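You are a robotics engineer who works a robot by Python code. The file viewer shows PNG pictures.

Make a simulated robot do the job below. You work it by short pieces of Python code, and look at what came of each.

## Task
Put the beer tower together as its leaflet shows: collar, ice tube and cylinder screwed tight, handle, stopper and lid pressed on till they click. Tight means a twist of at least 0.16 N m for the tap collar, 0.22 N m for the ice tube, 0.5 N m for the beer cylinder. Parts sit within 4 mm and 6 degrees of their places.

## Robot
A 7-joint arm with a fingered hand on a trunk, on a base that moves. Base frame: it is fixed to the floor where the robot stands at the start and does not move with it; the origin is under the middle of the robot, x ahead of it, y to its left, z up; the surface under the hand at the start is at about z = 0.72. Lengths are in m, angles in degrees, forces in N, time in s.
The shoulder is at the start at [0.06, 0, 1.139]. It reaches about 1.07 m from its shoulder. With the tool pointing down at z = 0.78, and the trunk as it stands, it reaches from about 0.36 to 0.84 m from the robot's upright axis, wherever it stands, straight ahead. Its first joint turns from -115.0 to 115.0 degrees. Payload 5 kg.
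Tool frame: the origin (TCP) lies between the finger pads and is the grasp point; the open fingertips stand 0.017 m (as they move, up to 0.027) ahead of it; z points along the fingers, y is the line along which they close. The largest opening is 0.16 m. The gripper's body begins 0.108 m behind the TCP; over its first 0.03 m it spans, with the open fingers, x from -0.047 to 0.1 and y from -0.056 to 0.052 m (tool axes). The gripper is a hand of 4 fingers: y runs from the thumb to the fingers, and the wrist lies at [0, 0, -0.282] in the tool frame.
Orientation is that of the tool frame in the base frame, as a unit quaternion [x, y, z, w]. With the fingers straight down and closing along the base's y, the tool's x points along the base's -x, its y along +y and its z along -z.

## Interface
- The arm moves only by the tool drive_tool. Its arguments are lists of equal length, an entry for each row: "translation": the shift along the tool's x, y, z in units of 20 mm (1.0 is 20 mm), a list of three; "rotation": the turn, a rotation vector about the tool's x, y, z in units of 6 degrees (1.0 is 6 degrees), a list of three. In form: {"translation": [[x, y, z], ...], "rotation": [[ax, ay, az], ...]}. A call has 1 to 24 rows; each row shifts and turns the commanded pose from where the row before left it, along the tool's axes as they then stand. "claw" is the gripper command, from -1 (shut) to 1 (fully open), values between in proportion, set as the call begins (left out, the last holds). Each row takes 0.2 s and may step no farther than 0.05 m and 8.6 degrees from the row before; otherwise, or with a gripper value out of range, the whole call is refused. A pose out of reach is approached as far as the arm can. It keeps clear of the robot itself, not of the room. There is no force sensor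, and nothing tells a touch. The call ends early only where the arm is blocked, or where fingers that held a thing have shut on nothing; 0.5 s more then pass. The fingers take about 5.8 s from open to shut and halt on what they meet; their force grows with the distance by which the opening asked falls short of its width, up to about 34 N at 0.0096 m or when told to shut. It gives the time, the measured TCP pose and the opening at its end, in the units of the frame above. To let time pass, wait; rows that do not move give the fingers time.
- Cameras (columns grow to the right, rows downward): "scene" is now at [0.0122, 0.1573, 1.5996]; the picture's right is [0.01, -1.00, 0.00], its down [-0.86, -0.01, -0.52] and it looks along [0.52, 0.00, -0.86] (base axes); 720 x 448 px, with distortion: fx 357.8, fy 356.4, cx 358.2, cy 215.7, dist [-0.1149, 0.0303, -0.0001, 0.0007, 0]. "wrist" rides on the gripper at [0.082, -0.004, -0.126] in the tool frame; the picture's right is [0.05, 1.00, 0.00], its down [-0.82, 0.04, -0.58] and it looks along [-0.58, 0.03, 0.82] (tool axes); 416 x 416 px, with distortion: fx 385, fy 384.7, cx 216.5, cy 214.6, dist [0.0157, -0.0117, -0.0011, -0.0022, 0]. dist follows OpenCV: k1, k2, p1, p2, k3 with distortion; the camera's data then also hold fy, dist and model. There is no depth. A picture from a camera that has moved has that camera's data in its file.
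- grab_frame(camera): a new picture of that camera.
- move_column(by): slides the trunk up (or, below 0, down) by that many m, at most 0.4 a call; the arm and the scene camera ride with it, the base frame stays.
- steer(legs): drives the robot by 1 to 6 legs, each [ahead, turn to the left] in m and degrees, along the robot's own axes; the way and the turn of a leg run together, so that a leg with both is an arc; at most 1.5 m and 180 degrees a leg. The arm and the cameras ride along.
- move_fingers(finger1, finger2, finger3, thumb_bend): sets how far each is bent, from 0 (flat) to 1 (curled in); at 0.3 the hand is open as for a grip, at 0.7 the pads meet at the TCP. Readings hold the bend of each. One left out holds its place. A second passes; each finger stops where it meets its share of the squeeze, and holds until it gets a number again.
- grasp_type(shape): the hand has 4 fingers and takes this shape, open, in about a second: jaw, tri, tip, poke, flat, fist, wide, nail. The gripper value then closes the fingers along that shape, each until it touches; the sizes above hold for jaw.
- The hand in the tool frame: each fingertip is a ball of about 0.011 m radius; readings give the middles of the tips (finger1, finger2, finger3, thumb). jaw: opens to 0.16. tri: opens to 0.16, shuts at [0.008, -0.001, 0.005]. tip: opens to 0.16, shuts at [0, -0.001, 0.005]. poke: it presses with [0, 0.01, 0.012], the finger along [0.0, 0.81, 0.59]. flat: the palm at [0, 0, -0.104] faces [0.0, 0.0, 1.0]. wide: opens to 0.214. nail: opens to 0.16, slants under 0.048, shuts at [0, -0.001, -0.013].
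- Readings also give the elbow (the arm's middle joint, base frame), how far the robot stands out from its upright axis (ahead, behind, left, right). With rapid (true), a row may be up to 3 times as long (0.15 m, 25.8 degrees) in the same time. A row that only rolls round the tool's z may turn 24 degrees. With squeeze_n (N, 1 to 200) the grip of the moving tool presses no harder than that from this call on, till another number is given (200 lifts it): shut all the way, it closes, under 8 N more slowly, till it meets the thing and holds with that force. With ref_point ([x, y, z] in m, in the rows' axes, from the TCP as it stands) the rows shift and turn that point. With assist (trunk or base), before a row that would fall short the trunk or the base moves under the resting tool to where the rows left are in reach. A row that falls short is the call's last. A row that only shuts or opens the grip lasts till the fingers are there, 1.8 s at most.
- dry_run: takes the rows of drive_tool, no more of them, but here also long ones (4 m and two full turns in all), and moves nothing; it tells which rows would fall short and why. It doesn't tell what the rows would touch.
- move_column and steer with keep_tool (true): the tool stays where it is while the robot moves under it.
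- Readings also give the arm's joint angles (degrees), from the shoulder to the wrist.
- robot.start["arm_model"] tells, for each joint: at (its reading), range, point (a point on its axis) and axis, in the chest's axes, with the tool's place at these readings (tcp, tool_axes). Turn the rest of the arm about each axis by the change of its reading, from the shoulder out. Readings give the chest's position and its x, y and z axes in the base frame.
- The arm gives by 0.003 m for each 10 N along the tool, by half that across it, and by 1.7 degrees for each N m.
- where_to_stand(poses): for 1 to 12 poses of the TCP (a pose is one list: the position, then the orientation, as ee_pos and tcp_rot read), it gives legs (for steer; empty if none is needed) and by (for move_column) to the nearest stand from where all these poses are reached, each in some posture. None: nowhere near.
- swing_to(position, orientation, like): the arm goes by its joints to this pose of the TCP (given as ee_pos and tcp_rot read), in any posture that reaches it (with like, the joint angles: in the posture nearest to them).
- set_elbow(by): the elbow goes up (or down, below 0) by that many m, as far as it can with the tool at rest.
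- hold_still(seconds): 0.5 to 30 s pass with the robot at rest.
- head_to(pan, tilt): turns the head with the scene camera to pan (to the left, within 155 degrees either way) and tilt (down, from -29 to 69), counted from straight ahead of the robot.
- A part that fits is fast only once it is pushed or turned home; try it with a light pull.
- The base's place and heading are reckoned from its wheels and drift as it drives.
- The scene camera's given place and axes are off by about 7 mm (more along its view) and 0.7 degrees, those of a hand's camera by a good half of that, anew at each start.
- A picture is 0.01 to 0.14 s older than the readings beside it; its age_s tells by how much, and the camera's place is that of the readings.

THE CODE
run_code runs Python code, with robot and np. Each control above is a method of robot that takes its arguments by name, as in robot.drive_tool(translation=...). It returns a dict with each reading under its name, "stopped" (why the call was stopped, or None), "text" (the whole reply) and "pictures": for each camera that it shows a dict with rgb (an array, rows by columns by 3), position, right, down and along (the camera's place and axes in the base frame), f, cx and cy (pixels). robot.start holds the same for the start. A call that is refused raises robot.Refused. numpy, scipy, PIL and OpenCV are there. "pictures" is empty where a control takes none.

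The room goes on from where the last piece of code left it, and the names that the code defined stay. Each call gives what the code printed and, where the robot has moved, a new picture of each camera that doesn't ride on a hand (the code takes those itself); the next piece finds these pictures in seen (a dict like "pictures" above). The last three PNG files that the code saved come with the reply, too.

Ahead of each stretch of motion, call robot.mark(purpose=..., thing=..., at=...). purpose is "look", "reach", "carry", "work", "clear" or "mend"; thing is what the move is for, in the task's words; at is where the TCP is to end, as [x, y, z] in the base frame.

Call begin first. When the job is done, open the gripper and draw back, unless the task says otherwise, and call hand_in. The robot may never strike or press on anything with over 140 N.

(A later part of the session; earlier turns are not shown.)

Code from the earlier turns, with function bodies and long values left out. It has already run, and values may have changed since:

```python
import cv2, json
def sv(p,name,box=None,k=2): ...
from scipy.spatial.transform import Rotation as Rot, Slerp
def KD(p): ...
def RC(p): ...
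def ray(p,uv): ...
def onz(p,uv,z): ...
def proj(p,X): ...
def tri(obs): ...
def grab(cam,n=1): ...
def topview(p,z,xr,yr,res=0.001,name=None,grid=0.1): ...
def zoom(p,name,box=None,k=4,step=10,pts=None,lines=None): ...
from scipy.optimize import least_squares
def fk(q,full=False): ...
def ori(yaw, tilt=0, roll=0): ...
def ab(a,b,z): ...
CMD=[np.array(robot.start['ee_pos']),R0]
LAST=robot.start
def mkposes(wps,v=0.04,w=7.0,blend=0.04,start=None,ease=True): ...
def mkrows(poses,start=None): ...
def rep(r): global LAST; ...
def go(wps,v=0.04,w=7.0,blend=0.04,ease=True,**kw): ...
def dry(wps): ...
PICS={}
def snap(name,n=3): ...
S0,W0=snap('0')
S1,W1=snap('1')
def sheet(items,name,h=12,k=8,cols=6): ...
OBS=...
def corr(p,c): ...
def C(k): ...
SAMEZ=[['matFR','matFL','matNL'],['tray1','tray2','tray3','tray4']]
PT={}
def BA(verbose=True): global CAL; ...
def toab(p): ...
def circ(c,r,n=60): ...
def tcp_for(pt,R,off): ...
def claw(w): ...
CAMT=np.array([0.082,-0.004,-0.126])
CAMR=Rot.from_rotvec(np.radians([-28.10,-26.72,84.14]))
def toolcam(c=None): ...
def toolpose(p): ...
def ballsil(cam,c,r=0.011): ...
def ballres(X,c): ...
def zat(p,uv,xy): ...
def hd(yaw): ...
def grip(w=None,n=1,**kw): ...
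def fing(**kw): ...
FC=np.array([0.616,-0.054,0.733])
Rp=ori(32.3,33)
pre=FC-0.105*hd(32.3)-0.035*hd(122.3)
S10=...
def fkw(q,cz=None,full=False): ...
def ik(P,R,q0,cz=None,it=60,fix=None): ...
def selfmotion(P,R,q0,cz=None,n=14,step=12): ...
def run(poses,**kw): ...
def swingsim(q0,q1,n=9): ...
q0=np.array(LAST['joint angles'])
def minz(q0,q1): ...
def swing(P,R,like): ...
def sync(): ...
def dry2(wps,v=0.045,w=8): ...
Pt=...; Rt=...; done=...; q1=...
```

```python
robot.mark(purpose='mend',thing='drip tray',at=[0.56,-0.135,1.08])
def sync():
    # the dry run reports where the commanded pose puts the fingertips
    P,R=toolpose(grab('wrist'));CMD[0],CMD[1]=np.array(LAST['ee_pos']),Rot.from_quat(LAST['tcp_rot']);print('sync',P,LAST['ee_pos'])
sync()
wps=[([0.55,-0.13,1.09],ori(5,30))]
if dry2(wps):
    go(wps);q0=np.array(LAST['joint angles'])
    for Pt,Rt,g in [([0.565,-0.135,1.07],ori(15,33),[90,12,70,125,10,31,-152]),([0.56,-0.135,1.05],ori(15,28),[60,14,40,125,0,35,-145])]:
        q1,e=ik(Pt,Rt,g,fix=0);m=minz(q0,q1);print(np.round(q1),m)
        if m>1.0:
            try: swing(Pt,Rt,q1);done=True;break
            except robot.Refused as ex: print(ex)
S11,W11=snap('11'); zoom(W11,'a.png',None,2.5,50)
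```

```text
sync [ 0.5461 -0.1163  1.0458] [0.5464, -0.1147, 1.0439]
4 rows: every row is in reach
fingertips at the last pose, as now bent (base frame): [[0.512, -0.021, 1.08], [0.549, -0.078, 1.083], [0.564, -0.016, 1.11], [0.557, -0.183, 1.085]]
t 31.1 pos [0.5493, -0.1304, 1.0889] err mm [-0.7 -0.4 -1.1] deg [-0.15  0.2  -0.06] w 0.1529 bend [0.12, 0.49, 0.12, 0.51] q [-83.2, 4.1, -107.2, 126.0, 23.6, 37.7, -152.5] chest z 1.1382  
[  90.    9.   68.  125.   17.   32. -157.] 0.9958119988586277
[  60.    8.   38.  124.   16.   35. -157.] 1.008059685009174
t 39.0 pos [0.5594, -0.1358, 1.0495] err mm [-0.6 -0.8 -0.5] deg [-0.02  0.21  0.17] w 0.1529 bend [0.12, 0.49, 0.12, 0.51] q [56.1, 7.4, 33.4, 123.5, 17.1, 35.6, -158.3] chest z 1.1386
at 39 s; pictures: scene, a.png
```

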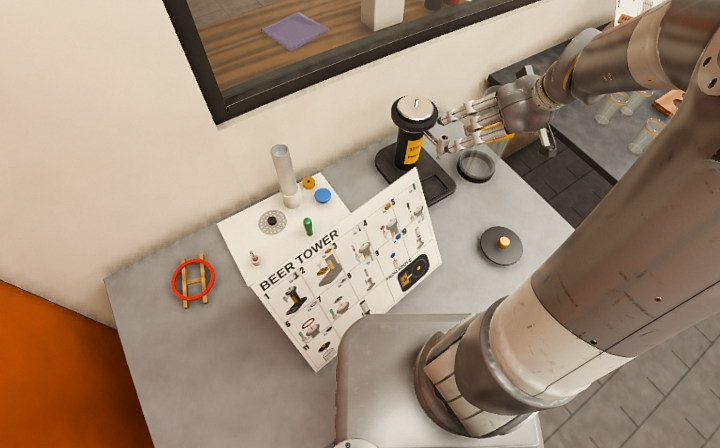

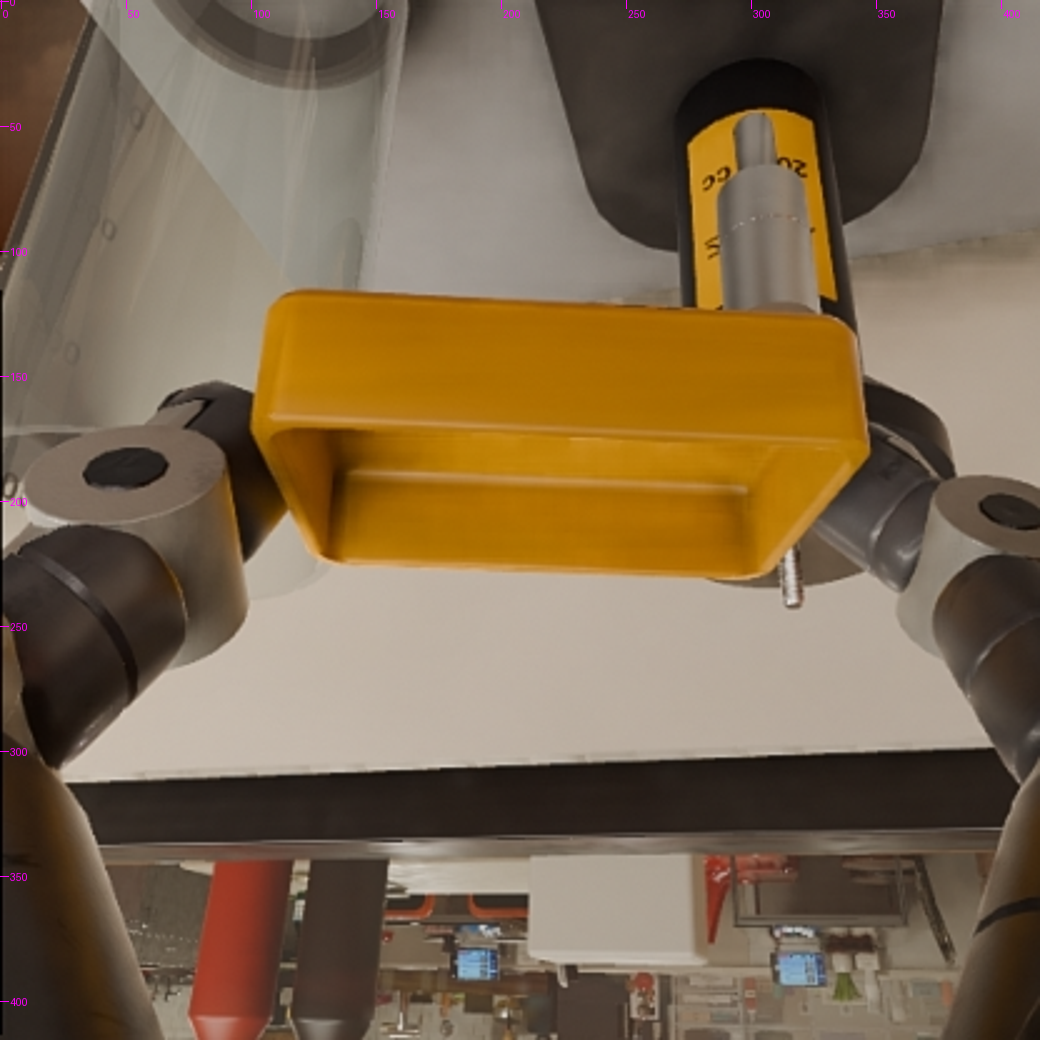

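```python
robot.mark(purpose='carry',thing='drip tray',at=[0.613,-0.054,0.751])
wps=[([pre[0],pre[1],0.92],ori(24,33))]
ok=dry2(wps+[(pre+[0,0,0.07],ori(30,33)),(FC+[0,0,0.035]-0.03*hd(32.3),Rp),(FC+[0,0,0.017],Rp)],v=0.03)
if ok:
    go(wps,v=0.03)
    S12,W12=snap('12'); zoom(W12,'a.png',None,2.5,50)
```

```text
13 rows: every row is in reach
fingertips at the last pose, as now bent (base frame): [[0.531, 0.027, 0.739], [0.591, -0.007, 0.744], [0.574, 0.053, 0.771], [0.646, -0.096, 0.746]]
t 40.7 pos [0.5451, -0.1392, 0.9175] err mm [-0.8  0.5 -2.5] deg [ 0.03 -0.04  0.33] w 0.1529 bend [0.12, 0.49, 0.12, 0.51] q [76.6, 33.0, 52.5, 130.1, 8.1, 10.8, -160.8] chest z 1.1386
at 41 s; pictures: scene, a.png
```

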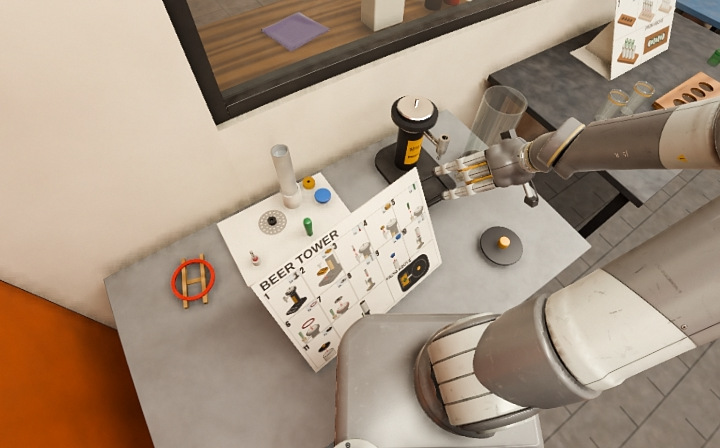

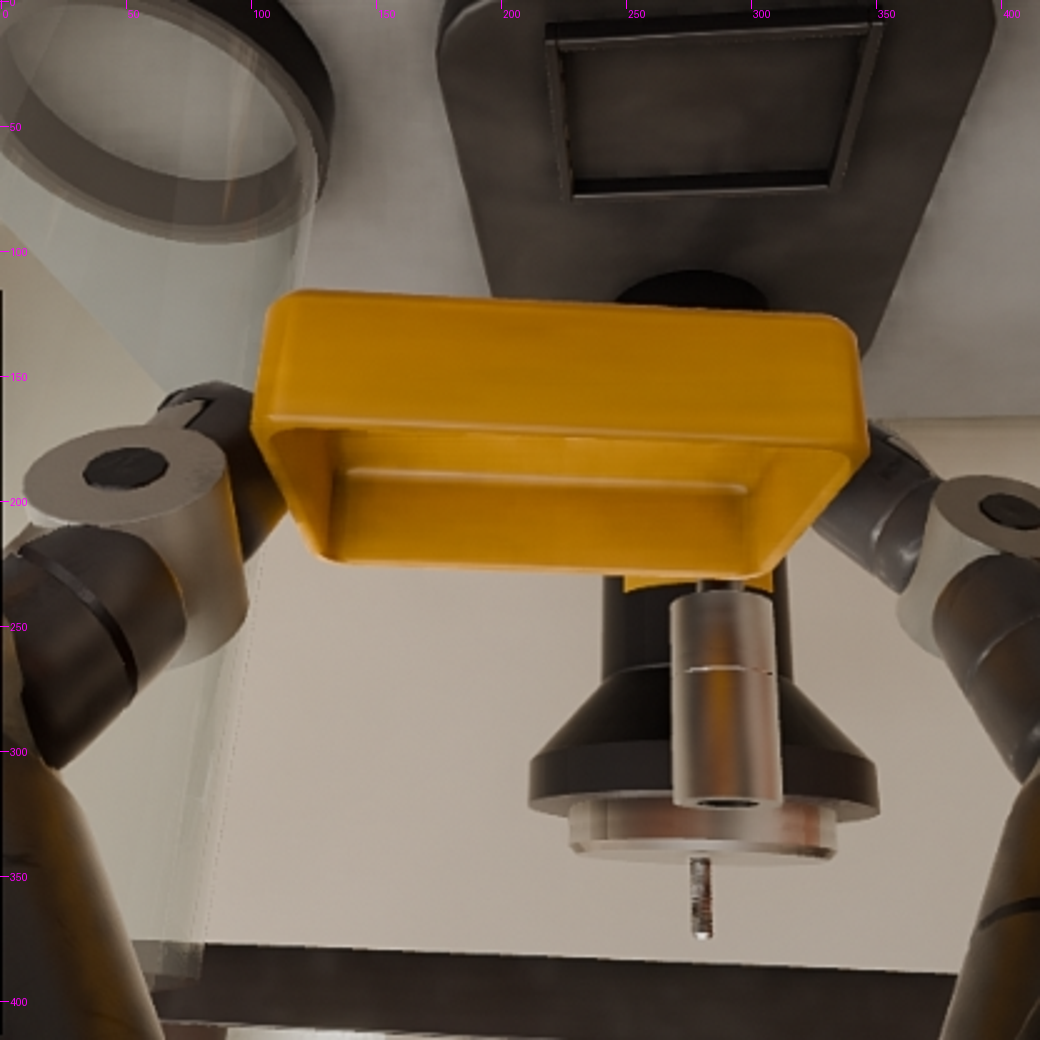

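```python
def gam(p,g=0.55):
    q=dict(p);q['rgb']=(255*(p['rgb']/255.)**g).astype(np.uint8);return q
def stretch(p,lo,hi):
    q=dict(p);q['rgb']=np.clip((p['rgb'].astype(float)-lo)/(hi-lo)*255,0,255).astype(np.uint8);return q
zoom(stretch(W12,10,110),'a.png',(205,0,365,95),8);zoom(gam(W12,.8),'b.png',(200,220,365,390),7);zoom(stretch(W0,10,150),'c.png',(0,0,90,95),9)
```

```text
at 41 s; pictures: a.png, b.png, c.png
```

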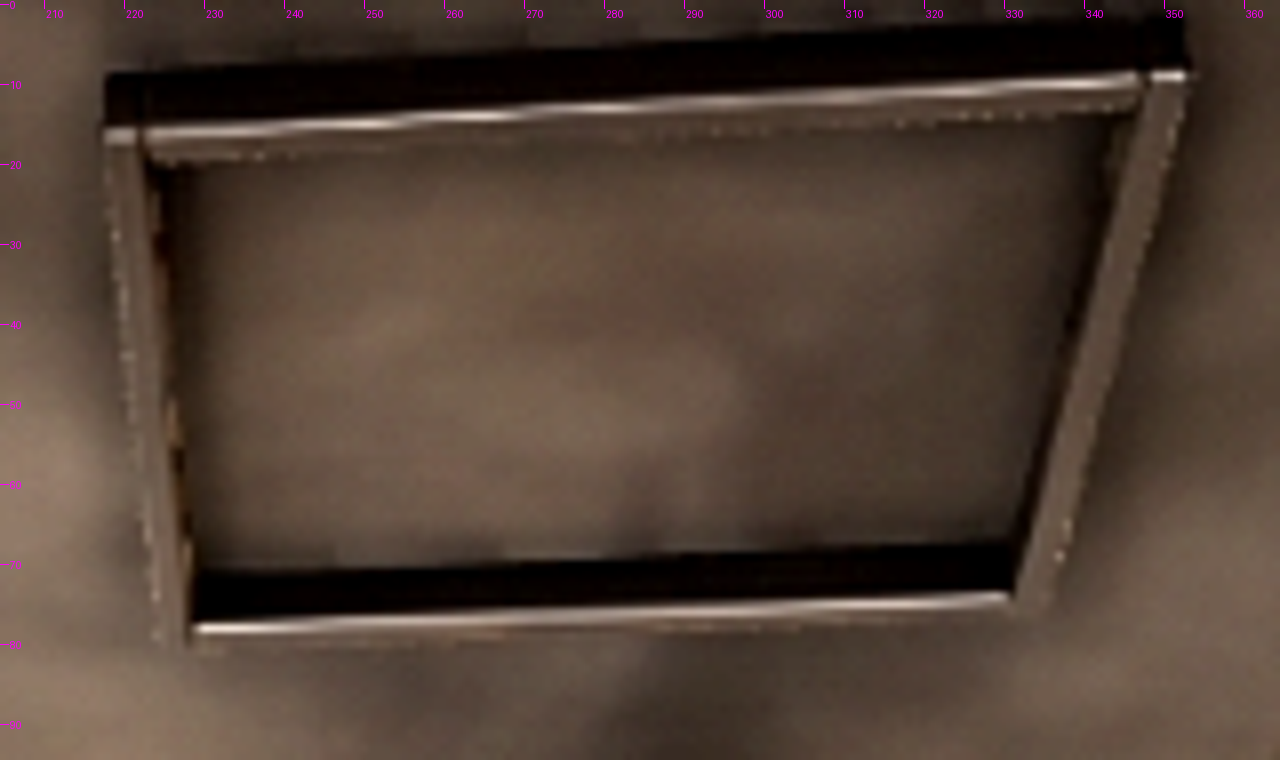

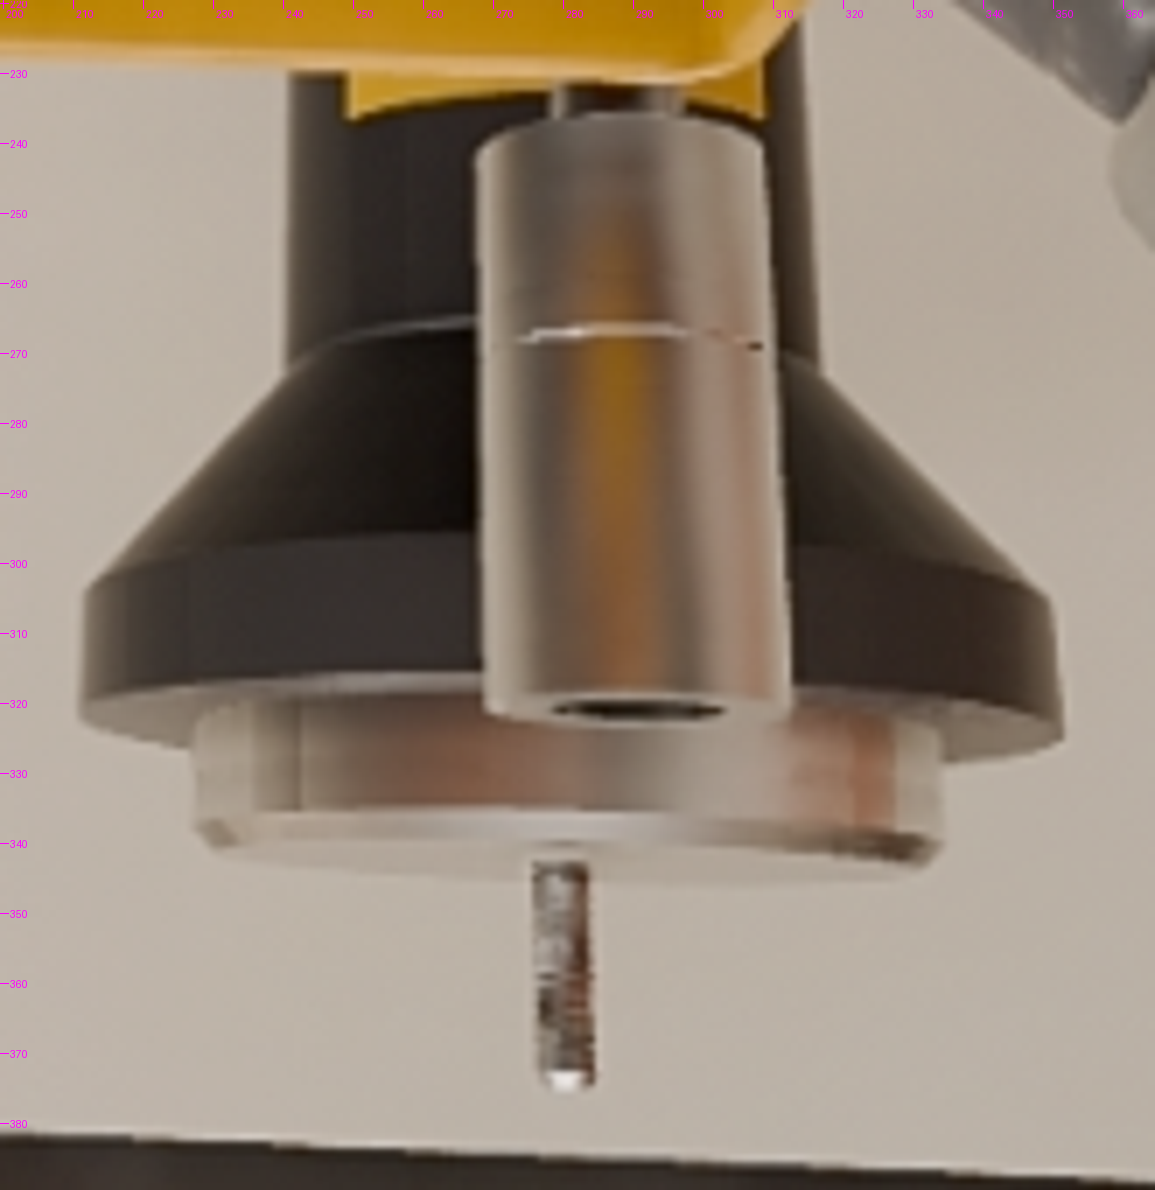

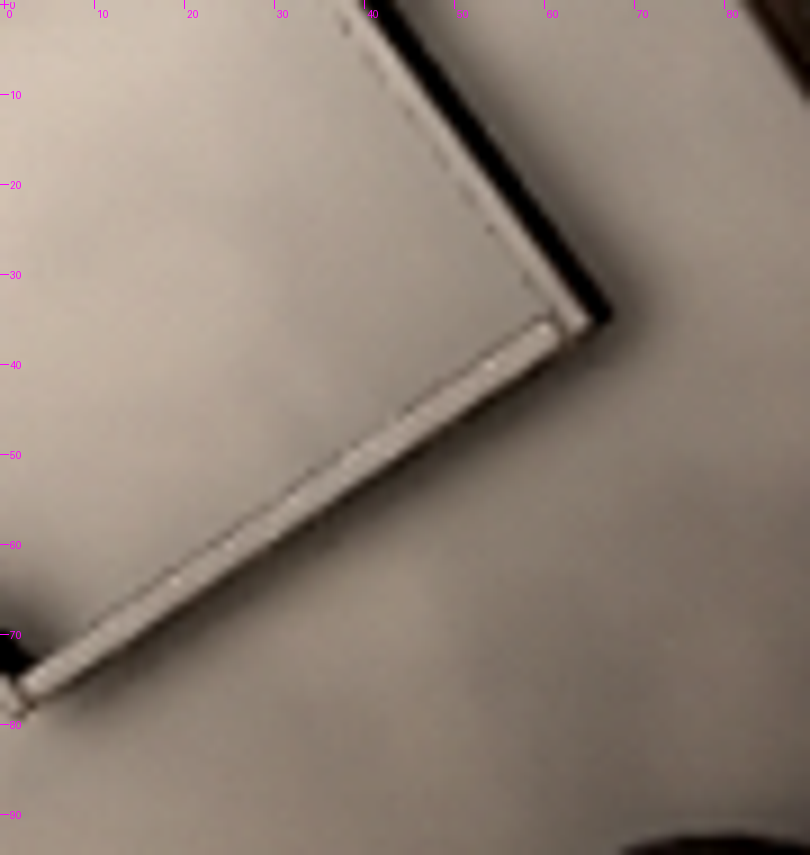

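```python
OBS['fFR']={'W12':(228.2,78.0),'W0':(1.3,75.3)};OBS['fFL']={'W12':(331.2,74.0),'W0':(60.4,34.2)}
OBS['stud']={'W12':(280.3,374.8),'W11':(317,240.7),'W10':(226,232.3),'S0':(416.6,99.3)}
OBS['tap']={'W12':(290.6,320.9),'S0':(444.3,137)};OBS['matFR']['W10']=(386.6,99.5)
SAMEZ.append(['fFR','fFL'])
sheet([(n,k,uv) for n in('stud','tap','matFR') for k,uv in OBS[n].items()],'a.png')
BA()
zf=PT['fFR'][2];F=onz(C('W12'),[(222.5,20.2),(346,13.0),(331.2,74),(228.2,78)],zf);print(F,[round(np.linalg.norm(F[i]-F[i-1]),4) for i in range(4)],F.mean(0))
e=F[1]-F[0]+F[2]-F[3];e2=F[3]-F[0]+F[2]-F[1];print(np.degrees(np.arctan2(e[1],e[0]))-90,np.degrees(np.arctan2(e2[1],e2[0])))
print('floor',zat(C('W12'),(228.5,71.2),F[3]))
zoom(W12,'b.png',(90,105,360,245),5)
```

```text
cost 26.023160122706727 W [ 1.0849  0.5624 -4.2855] [-0.3389 -0.191  -0.2594] sd [0.5876 0.6653 0.8039] [0.1097 0.1046 0.0685] 
S [1.6716 3.1101 0.6633] [-0.5845  0.4111 -0.0391]
S0 {'matNL': (-0.5, -0.2), 'tray2': (0.5, -0.1), 'stud': (0.4, -0.6)} [0.01 0.01 0.  ] [-0.01  0.01 -0.  ]
W0 {} [ 0.04  0.16 -0.01] [-0.05  0.01  0.  ]
W1 {} [-0.   -0.14 -0.04] [ 0.04 -0.    0.  ]
W10 {} [-0.12 -0.3   0.05] [ 0.08 -0.05 -0.02]
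W11 {} [ 0.05  0.17 -0.03] [-0.04  0.01  0.01]
W12 {} [ 0.12 -0.06 -0.  ] [ 0.02  0.03 -0.01]
W2 {'valvetop': (0.0, 0.5)} [0.03 0.15 0.06] [-0.04 -0.01  0.01]
W3 {} [-0.09  0.03 -0.16] [-0.02  0.   -0.01]
matFR [0.6791 0.2701 0.728 ] [1.  1.  0.8]
matFL [0.4941 0.5541 0.7279] [1.1 1.  0.8]
matNL [0.3095 0.4339 0.7278] [0.9 0.7 0.8]
collar [0.6309 0.3007 0.7452] [1.2 0.9 1.7]
strainer [0.5001 0.3934 0.7437] [1.2 0.9 1.5]
valvetop [0.3785 0.4195 0.7943] [0.9 0.7 0.8]
tabFL [0.3226 0.8452 0.7177] [3.5 6.  6.4]
stopper [0.5815 0.2557 0.7487] [4.6 0.9 7.1]
tray1 [0.1766 0.3756 0.7428] [0.8 0.6 0.7]
tray2 [0.1377 0.449  0.743 ] [0.8 0.7 0.7]
tray3 [0.1868 0.4747 0.7428] [0.9 0.8 0.7]
tray4 [0.2257 0.4014 0.7426] [0.9 0.7 0.7]
foot [0.2524 0.3745 0.7232] [1.  0.7 0.8]
fFR [ 0.6637 -0.0762  0.7437] [1.  0.9 1. ]
fFL [ 0.6162 -0.001   0.7438] [0.9 0.9 1. ]
stud [0.7136 0.0082 0.9872] [1.3 1.1 0.8]
tap [ 0.6137 -0.0544  0.9554] [1.4 1.2 0.8]
[[ 0.6123 -0.109   0.7437]
 [ 0.5646 -0.034   0.7437]
 [ 0.6167 -0.0009  0.7437]
 [ 0.6642 -0.0765  0.7437]] [np.float64(0.0613), np.float64(0.0888), np.float64(0.0617), np.float64(0.0893)] [ 0.6144 -0.0551  0.7437]
32.28258394281998 32.29949167914141
floor [ 0.6641 -0.0764  0.7361]
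at 41 s; pictures: a.png, b.png
```

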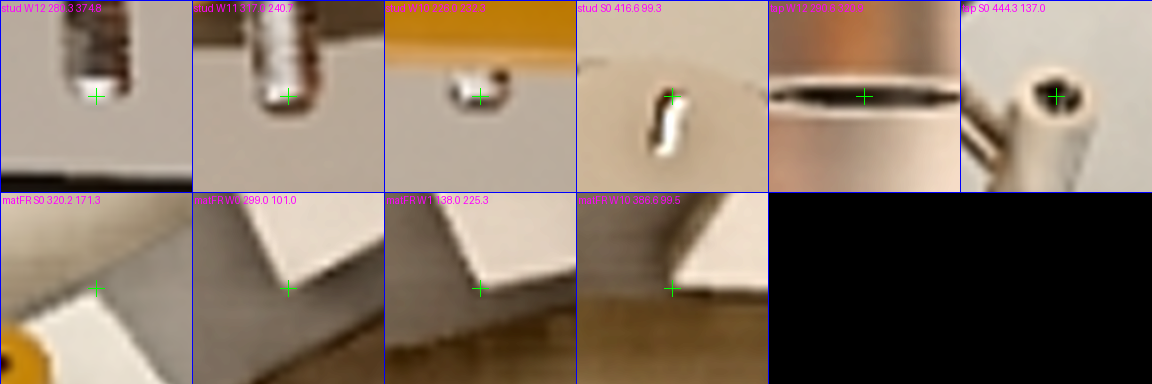

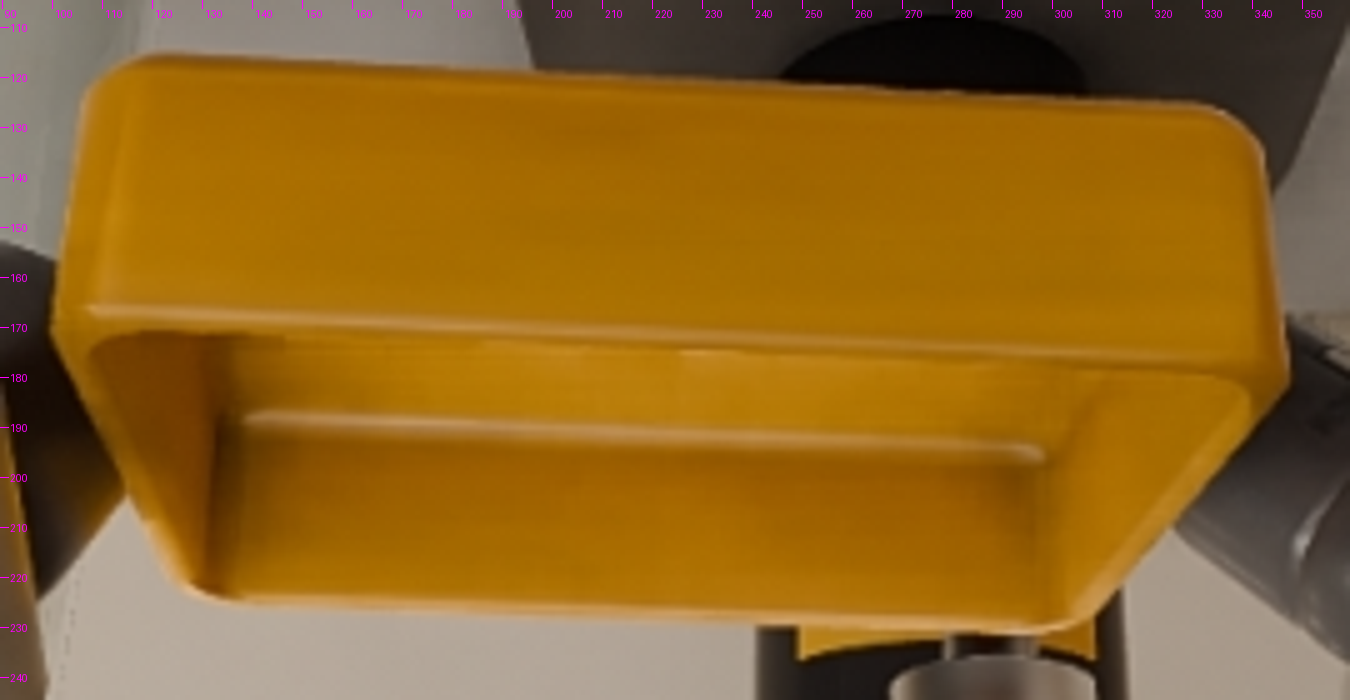

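```python
TM=np.array([[-.02775,-.0416,0],[-.02775,.0416,0],[.02775,.0416,0],[.02775,-.0416,0]])
def traypose(k,uv):
    p=C(k);P,R=toolpose(PICS[k]);yaw=np.degrees(np.arctan2(*R.apply([0,1,0])[[1,0]]))-90
    f=lambda x:(proj(p,x[:3]+Rot.from_euler('xyz',x[3:],degrees=True).apply(TM))-uv).ravel()
    s=least_squares(f,np.r_[P,0,0,yaw],x_scale=[.001]*3+[1]*3);print('tray',s.x,np.round(s.fun,1),'tool',P,yaw)
    return R.inv().apply(s.x[:3]-P),R.inv()*Rot.from_euler('xyz',s.x[3:],degrees=True)
TUV=np.array([(100.3,168.3),(347.3,178.6),(303,230.7),(127.5,223.3)])
to,tR=traypose('W12',TUV);print(to)
FC=np.array([0.6142,-0.055,0.736]);Rp=Rot.from_euler('z',32.3,degrees=True)*tR.inv();print(np.degrees((Rp*ori(32.3,33).inv()).as_rotvec()))
Pp=tcp_for(FC+[0,0,0.02],Rp,to);print(Pp)
print('spout',zat(C('W10'),(239.5,46),PT['tap']))
wps=[(pre+[0,0,0.085],ori(30,33)),(Pp+[0,0,0.028]-0.04*hd(32.3),Rp),(Pp+[0,0,0.016],Rp)]
if dry2(wps,v=0.025):
    go(wps,v=0.025,blend=0.025)
    S13,W13=snap('13'); zoom(gam(W13),'a.png',None,2.5,50,pts=proj(C('W13'),F));traypose('W13',TUV)
```

```text
tray [ 0.5479 -0.1373  0.9218 -1.0179  0.5842 23.2239] [ 0.1 -0.3 -0.2  0.3  0.5 -0.5 -0.3  0.4] tool [ 0.5469 -0.1403  0.9193] 24.22273702131328
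[-0.0031  0.0024 -0.0009]
[ 0.9582 -0.0673  0.9925]
[ 0.6138 -0.0581  0.7535]
spout [ 0.6135 -0.0541  0.8748]
9 rows: every row is in reach
fingertips at the last pose, as now bent (base frame): [[0.528, 0.021, 0.759], [0.588, -0.011, 0.764], [0.57, 0.048, 0.793], [0.645, -0.1, 0.765]]
t 43.3 pos [0.6136, -0.0555, 0.7688] err mm [-0.2  2.6 -0.7] deg [ 0.08  0.05 -0.29] w 0.1529 bend [0.12, 0.49, 0.12, 0.51] q [52.1, 56.2, 37.6, 118.2, -4.7, -2.7, -149.7] chest z 1.1387  
tray [ 0.6138 -0.0538  0.7729  0.0643 -0.0592 32.2555] [ 0.1 -0.3 -0.2  0.3  0.5 -0.5 -0.3  0.4] tool [ 0.6134 -0.0569  0.7704] 33.25281808756307
at 43 s; pictures: scene, a.png
```

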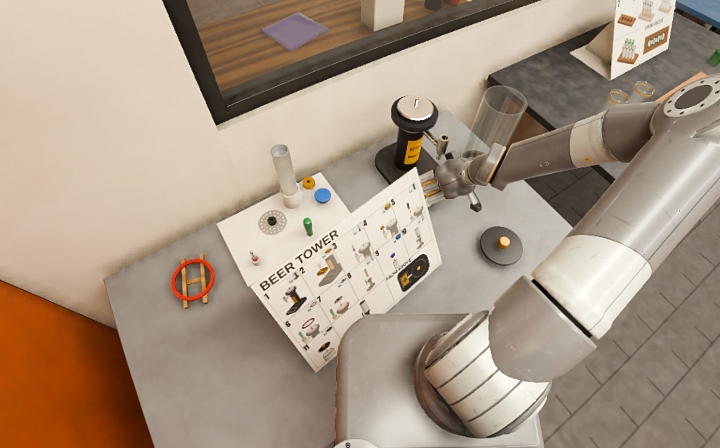

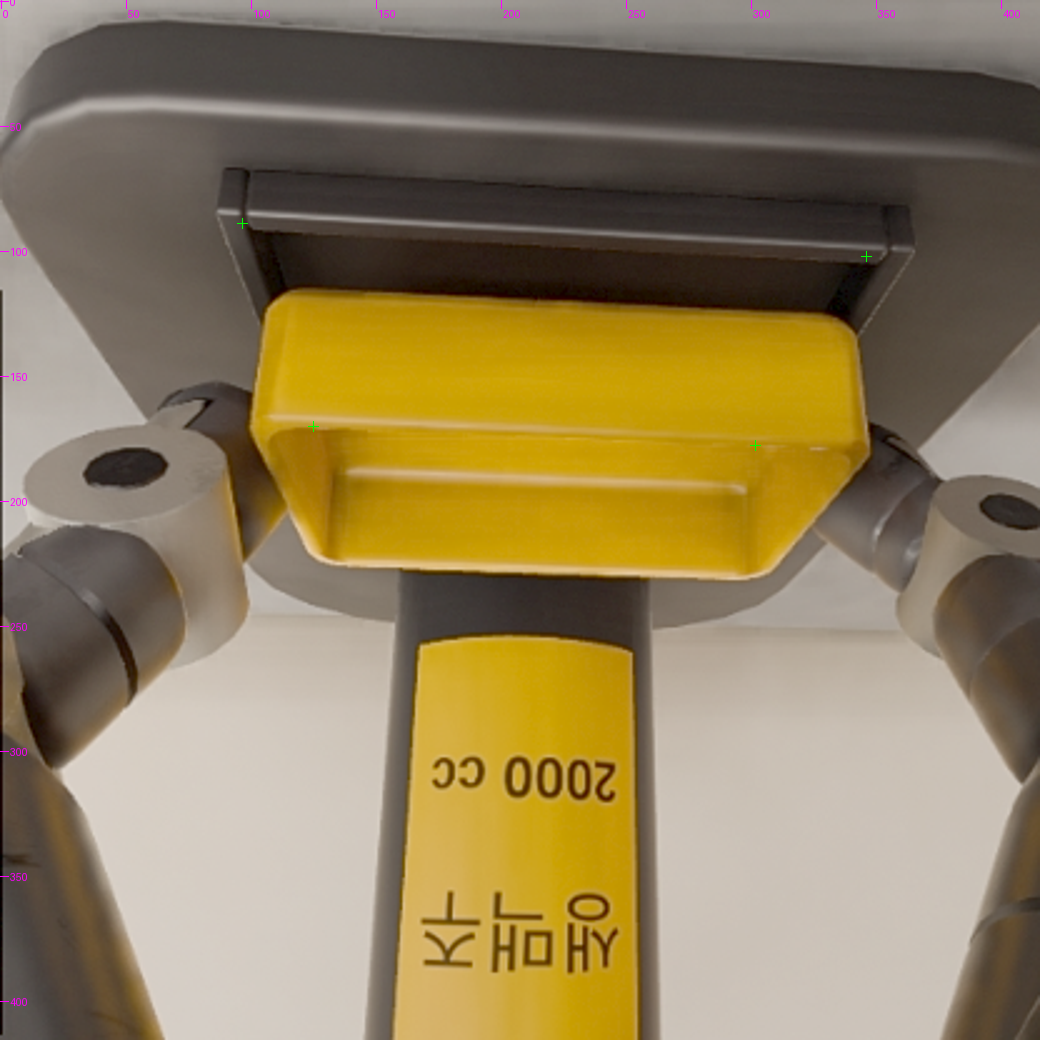

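```python
zoom(gam(W13),'a.png',(80,60,130,135),10,pts=proj(C('W13'),F));zoom(gam(W13),'b.png',(320,70,380,145),10,pts=proj(C('W13'),F))
def shift(a,b,box):
    g=lambda p:cv2.cvtColor(p['rgb'],cv2.COLOR_RGB2GRAY).astype(np.float32)[box[1]:box[3],box[0]:box[2]]
    M=np.eye(2,3,dtype=np.float32)
    try: cc,M=cv2.findTransformECC(g(a),g(b),M,cv2.MOTION_TRANSLATION,(3,100,1e-6),None,1);return np.round(M[:,2],2),round(cc,3)
    except Exception as e: return None
for box in[(388,92,440,130),(265,140,335,210),(170,250,215,310)]: print(shift(S1,S13,box),shift(S1,S12,box),shift(S1,S10,box))
for k in('S1','S3','S10','S12','S13'):print(k,PICS[k]['position'],PICS[k]['along'],PICS[k]['right'],PICS[k]['read']['robot x, y, heading'])
```

```text
(array([-0.14,  0.18], dtype=float32), 0.992) (array([-0.04,  0.17], dtype=float32), 0.993) (array([ 0.14, -0.02], dtype=float32), 0.996)
(array([0.18, 0.18], dtype=float32), 0.519) (array([0.21, 0.15], dtype=float32), 0.521) (array([ 0.31, -0.  ], dtype=float32), 0.537)
(array([-0.01,  0.15], dtype=float32), 0.972) (array([0.02, 0.15], dtype=float32), 0.975) (array([ 0.08, -0.02], dtype=float32), 0.976)
S1 [0.0121 0.1574 1.5996] [ 0.5173  0.0044 -0.8558] [ 0.0087 -1.      0.0002] [0.0002, 0.0005, -0.2]
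S3 [0.0121 0.1575 1.5995] [ 0.5173  0.0043 -0.8558] [ 0.0088 -1.      0.0002] [0.0002, 0.0005, -0.2]
S10 [0.012  0.1577 1.5994] [ 0.5174  0.0043 -0.8558] [ 0.0089 -1.      0.0003] [0.0002, 0.0005, -0.2]
S12 [0.0125 0.1572 1.6   ] [ 0.5171  0.0045 -0.8559] [ 0.0088 -1.      0.    ] [0.0002, 0.0005, -0.2]
S13 [0.0124 0.1569 1.6   ] [ 0.5172  0.0046 -0.8559] [ 0.0087 -1.     -0.0001] [0.0002, 0.0005, -0.2]
at 43 s; pictures: a.png, b.png
```

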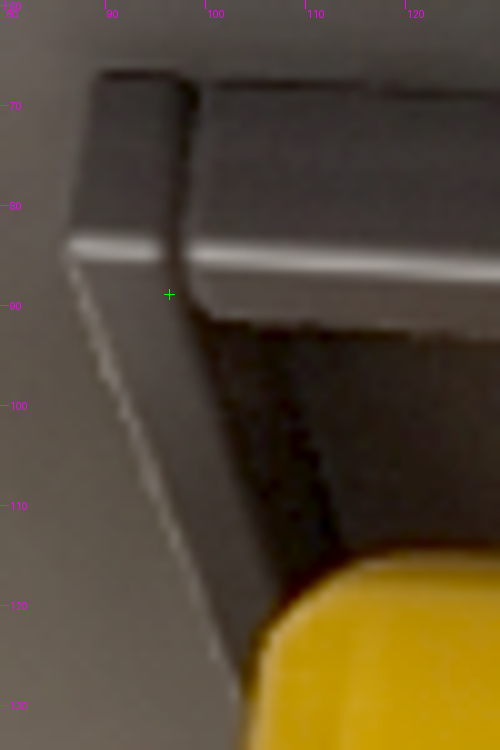

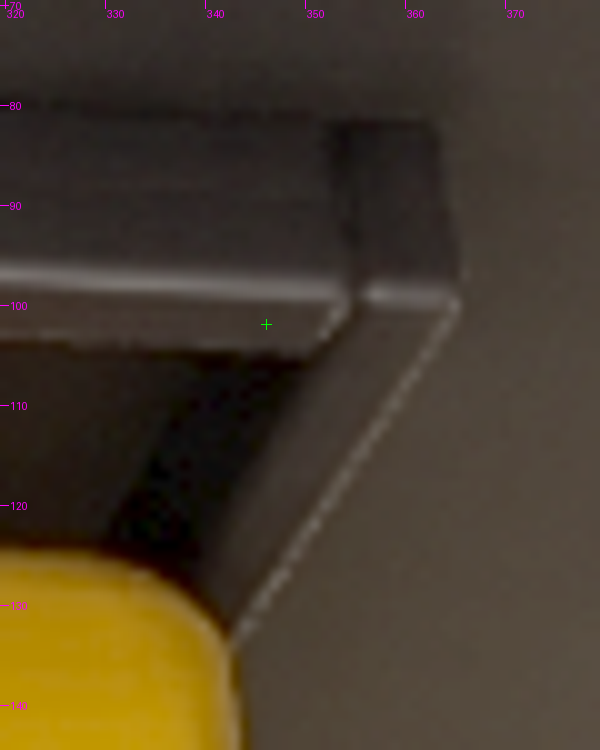

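```python
go([(Pp+[0,0,0.0035]-0.0005*hd(32.3),Rp)],v=0.006)
S14,W14=snap('14'); zoom(gam(W14),'a.png',None,2,50)
robot.mark(purpose='clear',thing='drip tray',at=[0.546,-0.14,0.82])
fing(finger2=0.42,thumb_bend=0.44)
S15,W15=snap('15'); zoom(gam(W15),'b.png',None,2,50)
```

```text
t 44.3 pos [0.613, -0.0577, 0.7582] err mm [-0.3  0.7  1.2] deg [ 0.13  0.03 -0.02] w 0.1529 bend [0.12, 0.49, 0.12, 0.51] q [52.0, 57.9, 37.0, 117.4, -5.3, -3.5, -149.7] chest z 1.1387  
t 45.6 pos [0.6143, -0.0574, 0.7577] err mm [1.  1.  0.7] deg [ 0.13  0.03 -0.02] w 0.1773 bend [0.02, 0.43, 0.07, 0.44] q [51.9, 57.9, 36.9, 117.4, -5.2, -3.6, -149.7] chest z 1.1387  
  tips [[0.0298, 0.122, -0.0137], [-0.0001, 0.0645, 0.0058], [-0.0297, 0.1185, -0.0101], [0.0, -0.0662, 0.0039]]
at 46 s; pictures: scene, a.png, b.png
```

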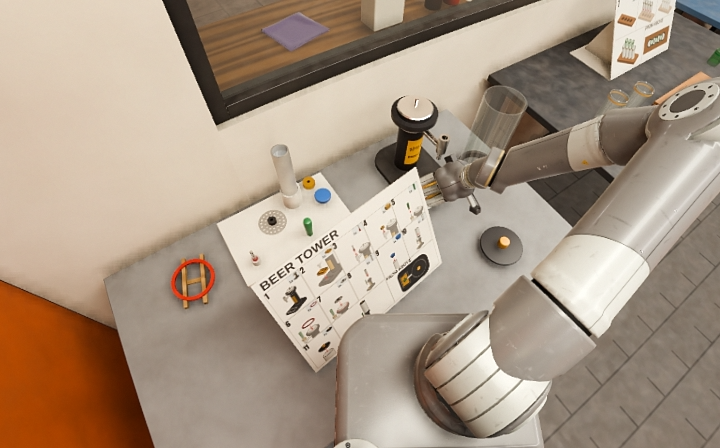

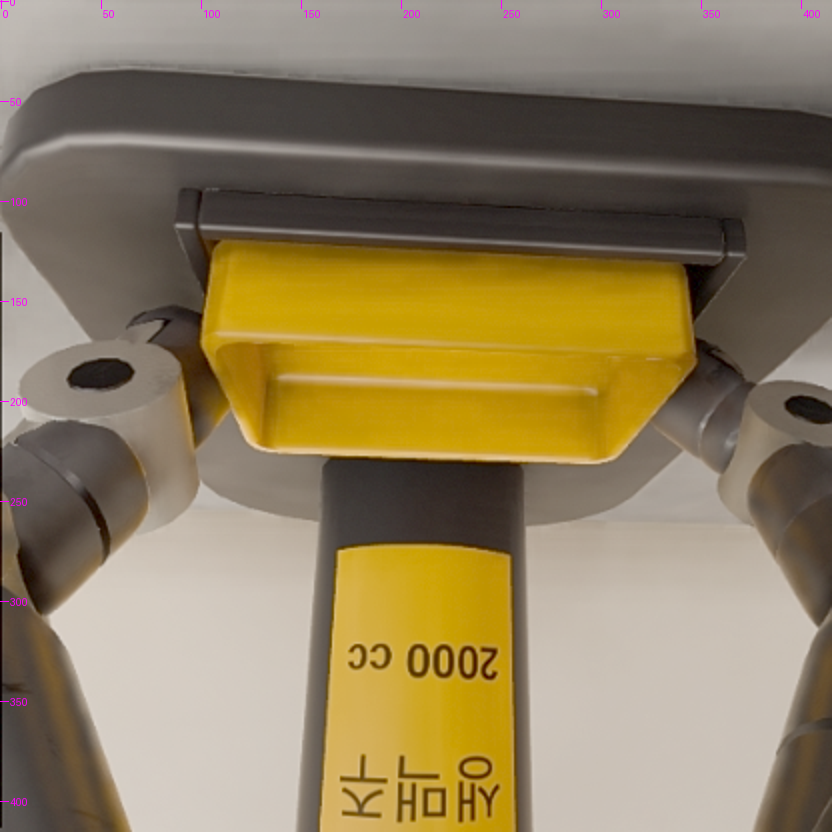

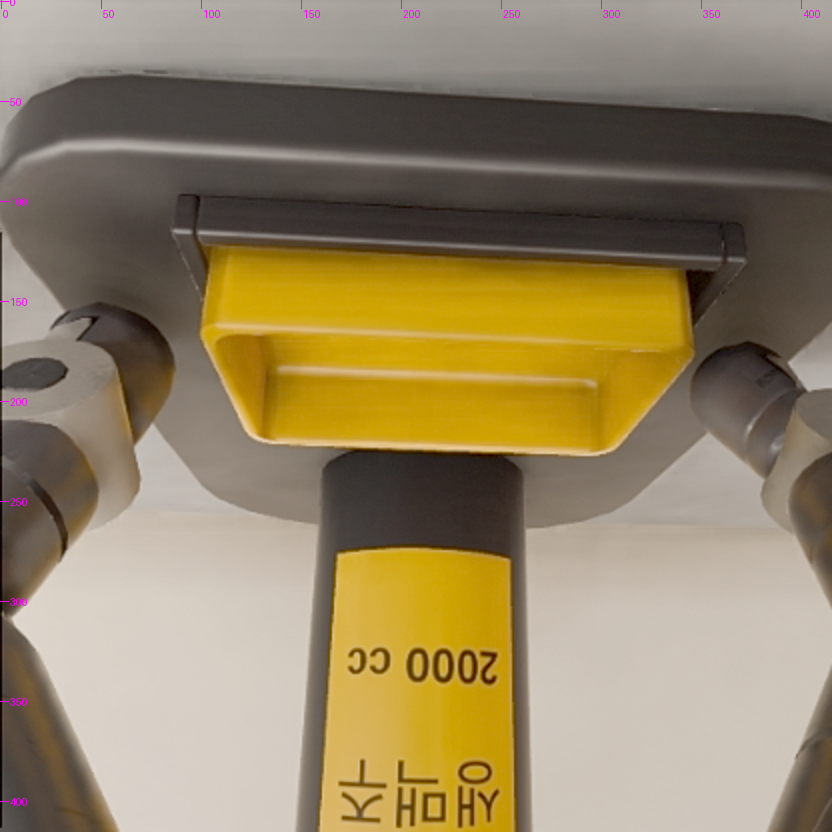

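```python
zoom(gam(W15),'a.png',(70,85,390,240),4.5)
traypose('W15',TUV+[[0.2,-4.3],[-0.8,-4.8],[-0.5,-4],[0,-4]])
print(onz(C('W15'),[(99.5,122.5),(360.5,135.5)],0.7445), onz(C('W13'),[(99.3,91.2),(351,105.5)],0.7445))
print(zat(C('W13'),(98.3,67.3),onz(C('W13'),(96.7,84.5),0.7445)))
for k in PICS:
    if k[0]=='W':
        P,R=toolpose(PICS[k]);c=PICS[k]['cmd'];rd=PICS[k]['read'];Pf=np.array(rd['chest axes']).T@fk(rd['joint angles'])[0]+rd['chest position']
        print(k,np.round((P-c[0])*1000,1),np.round((rd['ee_pos']-c[0])*1000,1),np.round((Pf-c[0])*1000,1),np.round(np.degrees((R*c[1].inv()).as_rotvec()),2))
```

```text
tray [ 0.6142 -0.0562  0.7575 -0.128   0.3409 32.1711] [ 0.1 -0.4 -0.2  0.4  0.4 -0.6 -0.3  0.5] tool [ 0.6137 -0.0591  0.7568] 33.195981682839474
[[ 0.6101 -0.1092  0.7445]
 [ 0.5625 -0.0339  0.7445]] [[ 0.6118 -0.1081  0.7445]
 [ 0.5642 -0.0319  0.7445]]
[ 0.6089 -0.1103  0.7373]
W0 [ 0.5 -0.2 -0.5] [0. 0. 0.] [-1.1  0.8  0.7] [ 0.05 -0.02  0.03]
W1 [0.9 0.1 0.9] [-1.2 -0.  -0.8] [-1.7  0.1  1.7] [-0.08 -0.04 -0.15]
W2 [-1.1  0.9  2.4] [-1.4  2.3  2.2] [-2.4  1.7  2.7] [ 0.07 -0.16  0.  ]
W3 [ 0.4 -0.3  0.3] [-0.6  1.3 -0.5] [-1.   1.2  1.5] [0.08 0.17 0.11]
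W4 [ 1.2  0.7 -0.1] [1.1 0.8 0.7] [-1.4  1.7  1.8] [ 0.1  -0.23  0.24]
W5 [0.9 0.1 0.6] [0.4 1.8 0.7] [-1.4  1.5  1.3] [0.04 0.11 0.41]
W6 [ 0.1 -0.5 -0.7] [-0.7  1.6  0. ] [-2.7  1.   1. ] [0.02 0.05 0.26]
W7 [-0.2 -0.2 -0.6] [-1.   1.9  0.2] [-2.4  0.9  1.3] [0.04 0.   0.26]
W8 [ 1.3 -0.7 -0.3] [-0.1  0.3 -0.1] [-1.9  1.2  1.1] [-0.11 -0.01  0.25]
W9 [ 1.3 -0.6 -0.4] [-0.1  0.4 -0.2] [-0.6  0.2  0.5] [-0.1  -0.04  0.23]
W10 [ 0.1 23.4  5.8] [ 0.5 25.   3.9] [-0.3 23.4  4.6] [-0.24  0.17 -0.03]
W11 [-0.3 -1.1 -0.6] [-0.6 -0.8 -0.5] [-0.3 -0.9 -0.8] [-0.04  0.02  0.15]
W12 [ 1.  -0.6 -0.7] [-0.8  0.5 -2.5] [ 0.8  0.2 -1.4] [-0.23 -0.07  0.22]
W13 [-0.4  1.2  0.9] [-0.2  2.6 -0.7] [-0.4  1.9 -0.6] [ 0.09 -0.02 -0.04]
W14 [1.1 0.5 0.8] [-0.3  0.7  1.2] [ 0.3 -0.5  0.3] [ 0.05 -0.02 -0.12]
W15 [ 0.4 -0.8 -0.1] [1.  1.  0.7] [ 0.4 -0.6 -0.4] [-0.02  0.03 -0.1 ]
at 46 s; pictures: a.png
```

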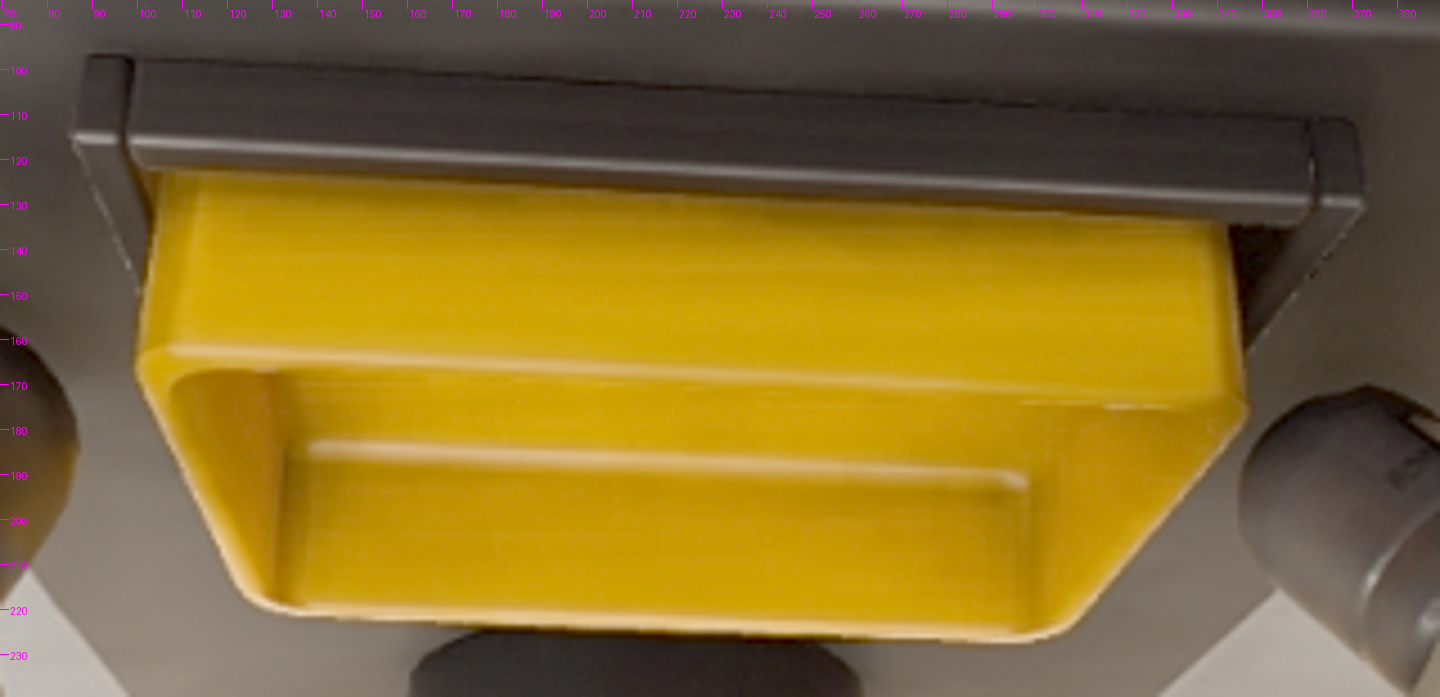

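```python
def best(p,wc=0.45,we=0.25):
    P,R=toolpose(p);c=p['cmd'];ee=np.array(p['read']['ee_pos'])
    if np.linalg.norm(P-c[0])>0.0035 or p.get('contact'): wc=0;we=0.4
    Pb=P*(1-wc-we)+c[0]*wc+ee*we;Rb=Rot.from_rotvec((c[1]*R.inv()).as_rotvec()*wc)*R
    q=dict(p);q['position']=Pb+Rb.apply(CAMT);q['right'],q['down'],q['along']=(Rb*CAMR).as_matrix().T;q['raw']=p;return q
for k in list(PICS):
    if k[0]=='W' and 'raw' not in PICS[k]: PICS[k]=best(PICS[k])
def snap(name,n=3,contact=False):
    s=grab('scene',n);w=grab('wrist',n)
    for p in (s,w): p['cmd']=(CMD[0].copy(),CMD[1]); p['read']={k:v for k,v in LAST.items() if k not in('pictures','text')};p['contact']=contact
    w=best(w);PICS['S'+name]=s;PICS['W'+name]=w; return s,w
OBS['fNR']={'W12':(222.5,20.2),'W13':(99.3,91.2),'W15':(100,122.2)};OBS['fNL']={'W12':(346,13.0),'W13':(351,105.5),'W15':(357.5,134.8)}
SAMEZ[-1]+=['fNR','fNL'];OBS['stud']['S0']=(416.5,99.0)
OBS['matNL']['W5']=(103.8,162.8);OBS['matFL']['W5']=(157.8,259.3)
BA()
print('wall',toab(tri([(C('W1'),(338,389.5)),(C('S0'),(217.7,130.3))])[0]),tri([(C('W1'),(338,389.5)),(C('S0'),(217.7,130.3))]))
print('frame',toab(tri([(C('W1'),(339,401.5)),(C('S0'),(215.5,124.5))])[0]))
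print('tube',tri([(C('W1'),(198,301)),(C('S0'),(278.7,150.5))]))
print('handle',tri([(C('W1'),(181,116)),(C('S0'),(306.6,220.6))]))
tc=toolcam()
def onx(cam,uv,x): d=ray(cam,uv)[0];return cam['position']+d*(x-cam['position'][0])/d[0]
for uv,x in[((293,191),.011),((375.6,262),.012),((147,187),.013),((33,237),.014),((403,204),.011),((50,187),.013)]:print(onx(tc,uv,x))
zoom(S0,'a.png',(295,0,415,130),8);zoom(S10,'b.png',(425,50,640,185),6)
```

```text
cost 29.594162124901636 W [ 0.8906  0.3475 -4.4992] [-0.3558 -0.139  -0.262 ] sd [0.5511 0.6145 0.7799] [0.086  0.0849 0.0629] 
S [1.2073 3.8658 0.859 ] [-0.5894  0.4273 -0.039 ]
S0 {'matNL': (-0.6, -0.1), 'tray2': (0.5, -0.2)} [0.   0.01 0.  ] [-0.01  0.01 -0.  ]
W0 {} [ 0.05  0.06 -0.03] [-0.02  0.01  0.02]
W1 {} [-0.06 -0.03 -0.04] [ 0.   -0.04  0.  ]
W10 {} [-0.14 -0.13 -0.01] [ 0.05 -0.04 -0.02]
W11 {} [ 0.07  0.03 -0.02] [-0.01  0.02  0.  ]
W12 {} [0.07 0.02 0.11] [-0.01  0.01 -0.02]
W13 {} [ 0.16 -0.26  0.14] [ 0.02  0.02 -0.02]
W15 {} [-0.07  0.14 -0.18] [-0.01 -0.01  0.02]
W2 {'matFL': (-0.5, -0.2), 'valvetop': (-0.1, 0.6)} [ 0.13  0.17 -0.01] [-0.06  0.01  0.04]
W3 {} [-0.17  0.03 -0.09] [-0.02 -0.01 -0.01]
W5 {} [-0.01 -0.05 -0.01] [ 0.03  0.03 -0.01]
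matFR [0.6783 0.2705 0.728 ] [0.8 0.8 0.7]
matFL [0.4928 0.5537 0.7281] [1.  0.9 0.7]
matNL [0.3085 0.4341 0.7278] [0.9 0.7 0.7]
collar [0.63   0.3011 0.7448] [1.1 0.9 1.6]
strainer [0.4995 0.3937 0.7426] [1.2 0.8 1.5]
valvetop [0.3775 0.4195 0.7942] [0.8 0.7 0.7]
tabFL [0.3223 0.8455 0.7166] [3.4 6.  6.4]
stopper [0.5812 0.256  0.7475] [4.6 0.9 7.2]
tray1 [0.1761 0.3758 0.7424] [0.8 0.6 0.6]
tray2 [0.1372 0.4492 0.7425] [0.8 0.7 0.6]
tray3 [0.1862 0.4748 0.7425] [0.8 0.7 0.6]
tray4 [0.2252 0.4016 0.7422] [0.8 0.6 0.6]
foot [0.2518 0.3746 0.723 ] [0.9 0.7 0.7]
fFR [ 0.6626 -0.0758  0.7441] [0.9 0.8 0.8]
fFL [ 0.6152 -0.0006  0.7443] [0.8 0.8 0.8]
stud [0.713  0.0084 0.9873] [1.2 1.  0.7]
tap [ 0.6128 -0.0542  0.9555] [1.4 1.1 0.7]
fNR [ 0.6106 -0.1085  0.7442] [0.9 0.6 0.8]
fNL [ 0.5634 -0.0335  0.7442] [0.7 0.8 0.8]
wall [0.7555 0.0795 1.    ] (array([0.5878, 0.4811, 1.    ]), [array([-1.2,  0.8]), array([-0.4,  0.4])])
frame [0.7753 0.078  1.0007]
tube (array([0.5755, 0.3452, 0.9437]), [array([0.2, 0.1]), array([0.1, 0. ])])
handle (array([0.4649, 0.2866, 0.7975]), [array([-0.5,  0.3]), array([-0.2,  0.2])])
[ 0.011   0.0281 -0.0103]
[ 0.012   0.0456 -0.0484]
[ 0.013  -0.0242 -0.0155]
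[ 0.014  -0.051  -0.0462]
[ 0.011   0.0668 -0.0157]
[ 0.013  -0.0563 -0.0185]
at 46 s; pictures: a.png, b.png
```

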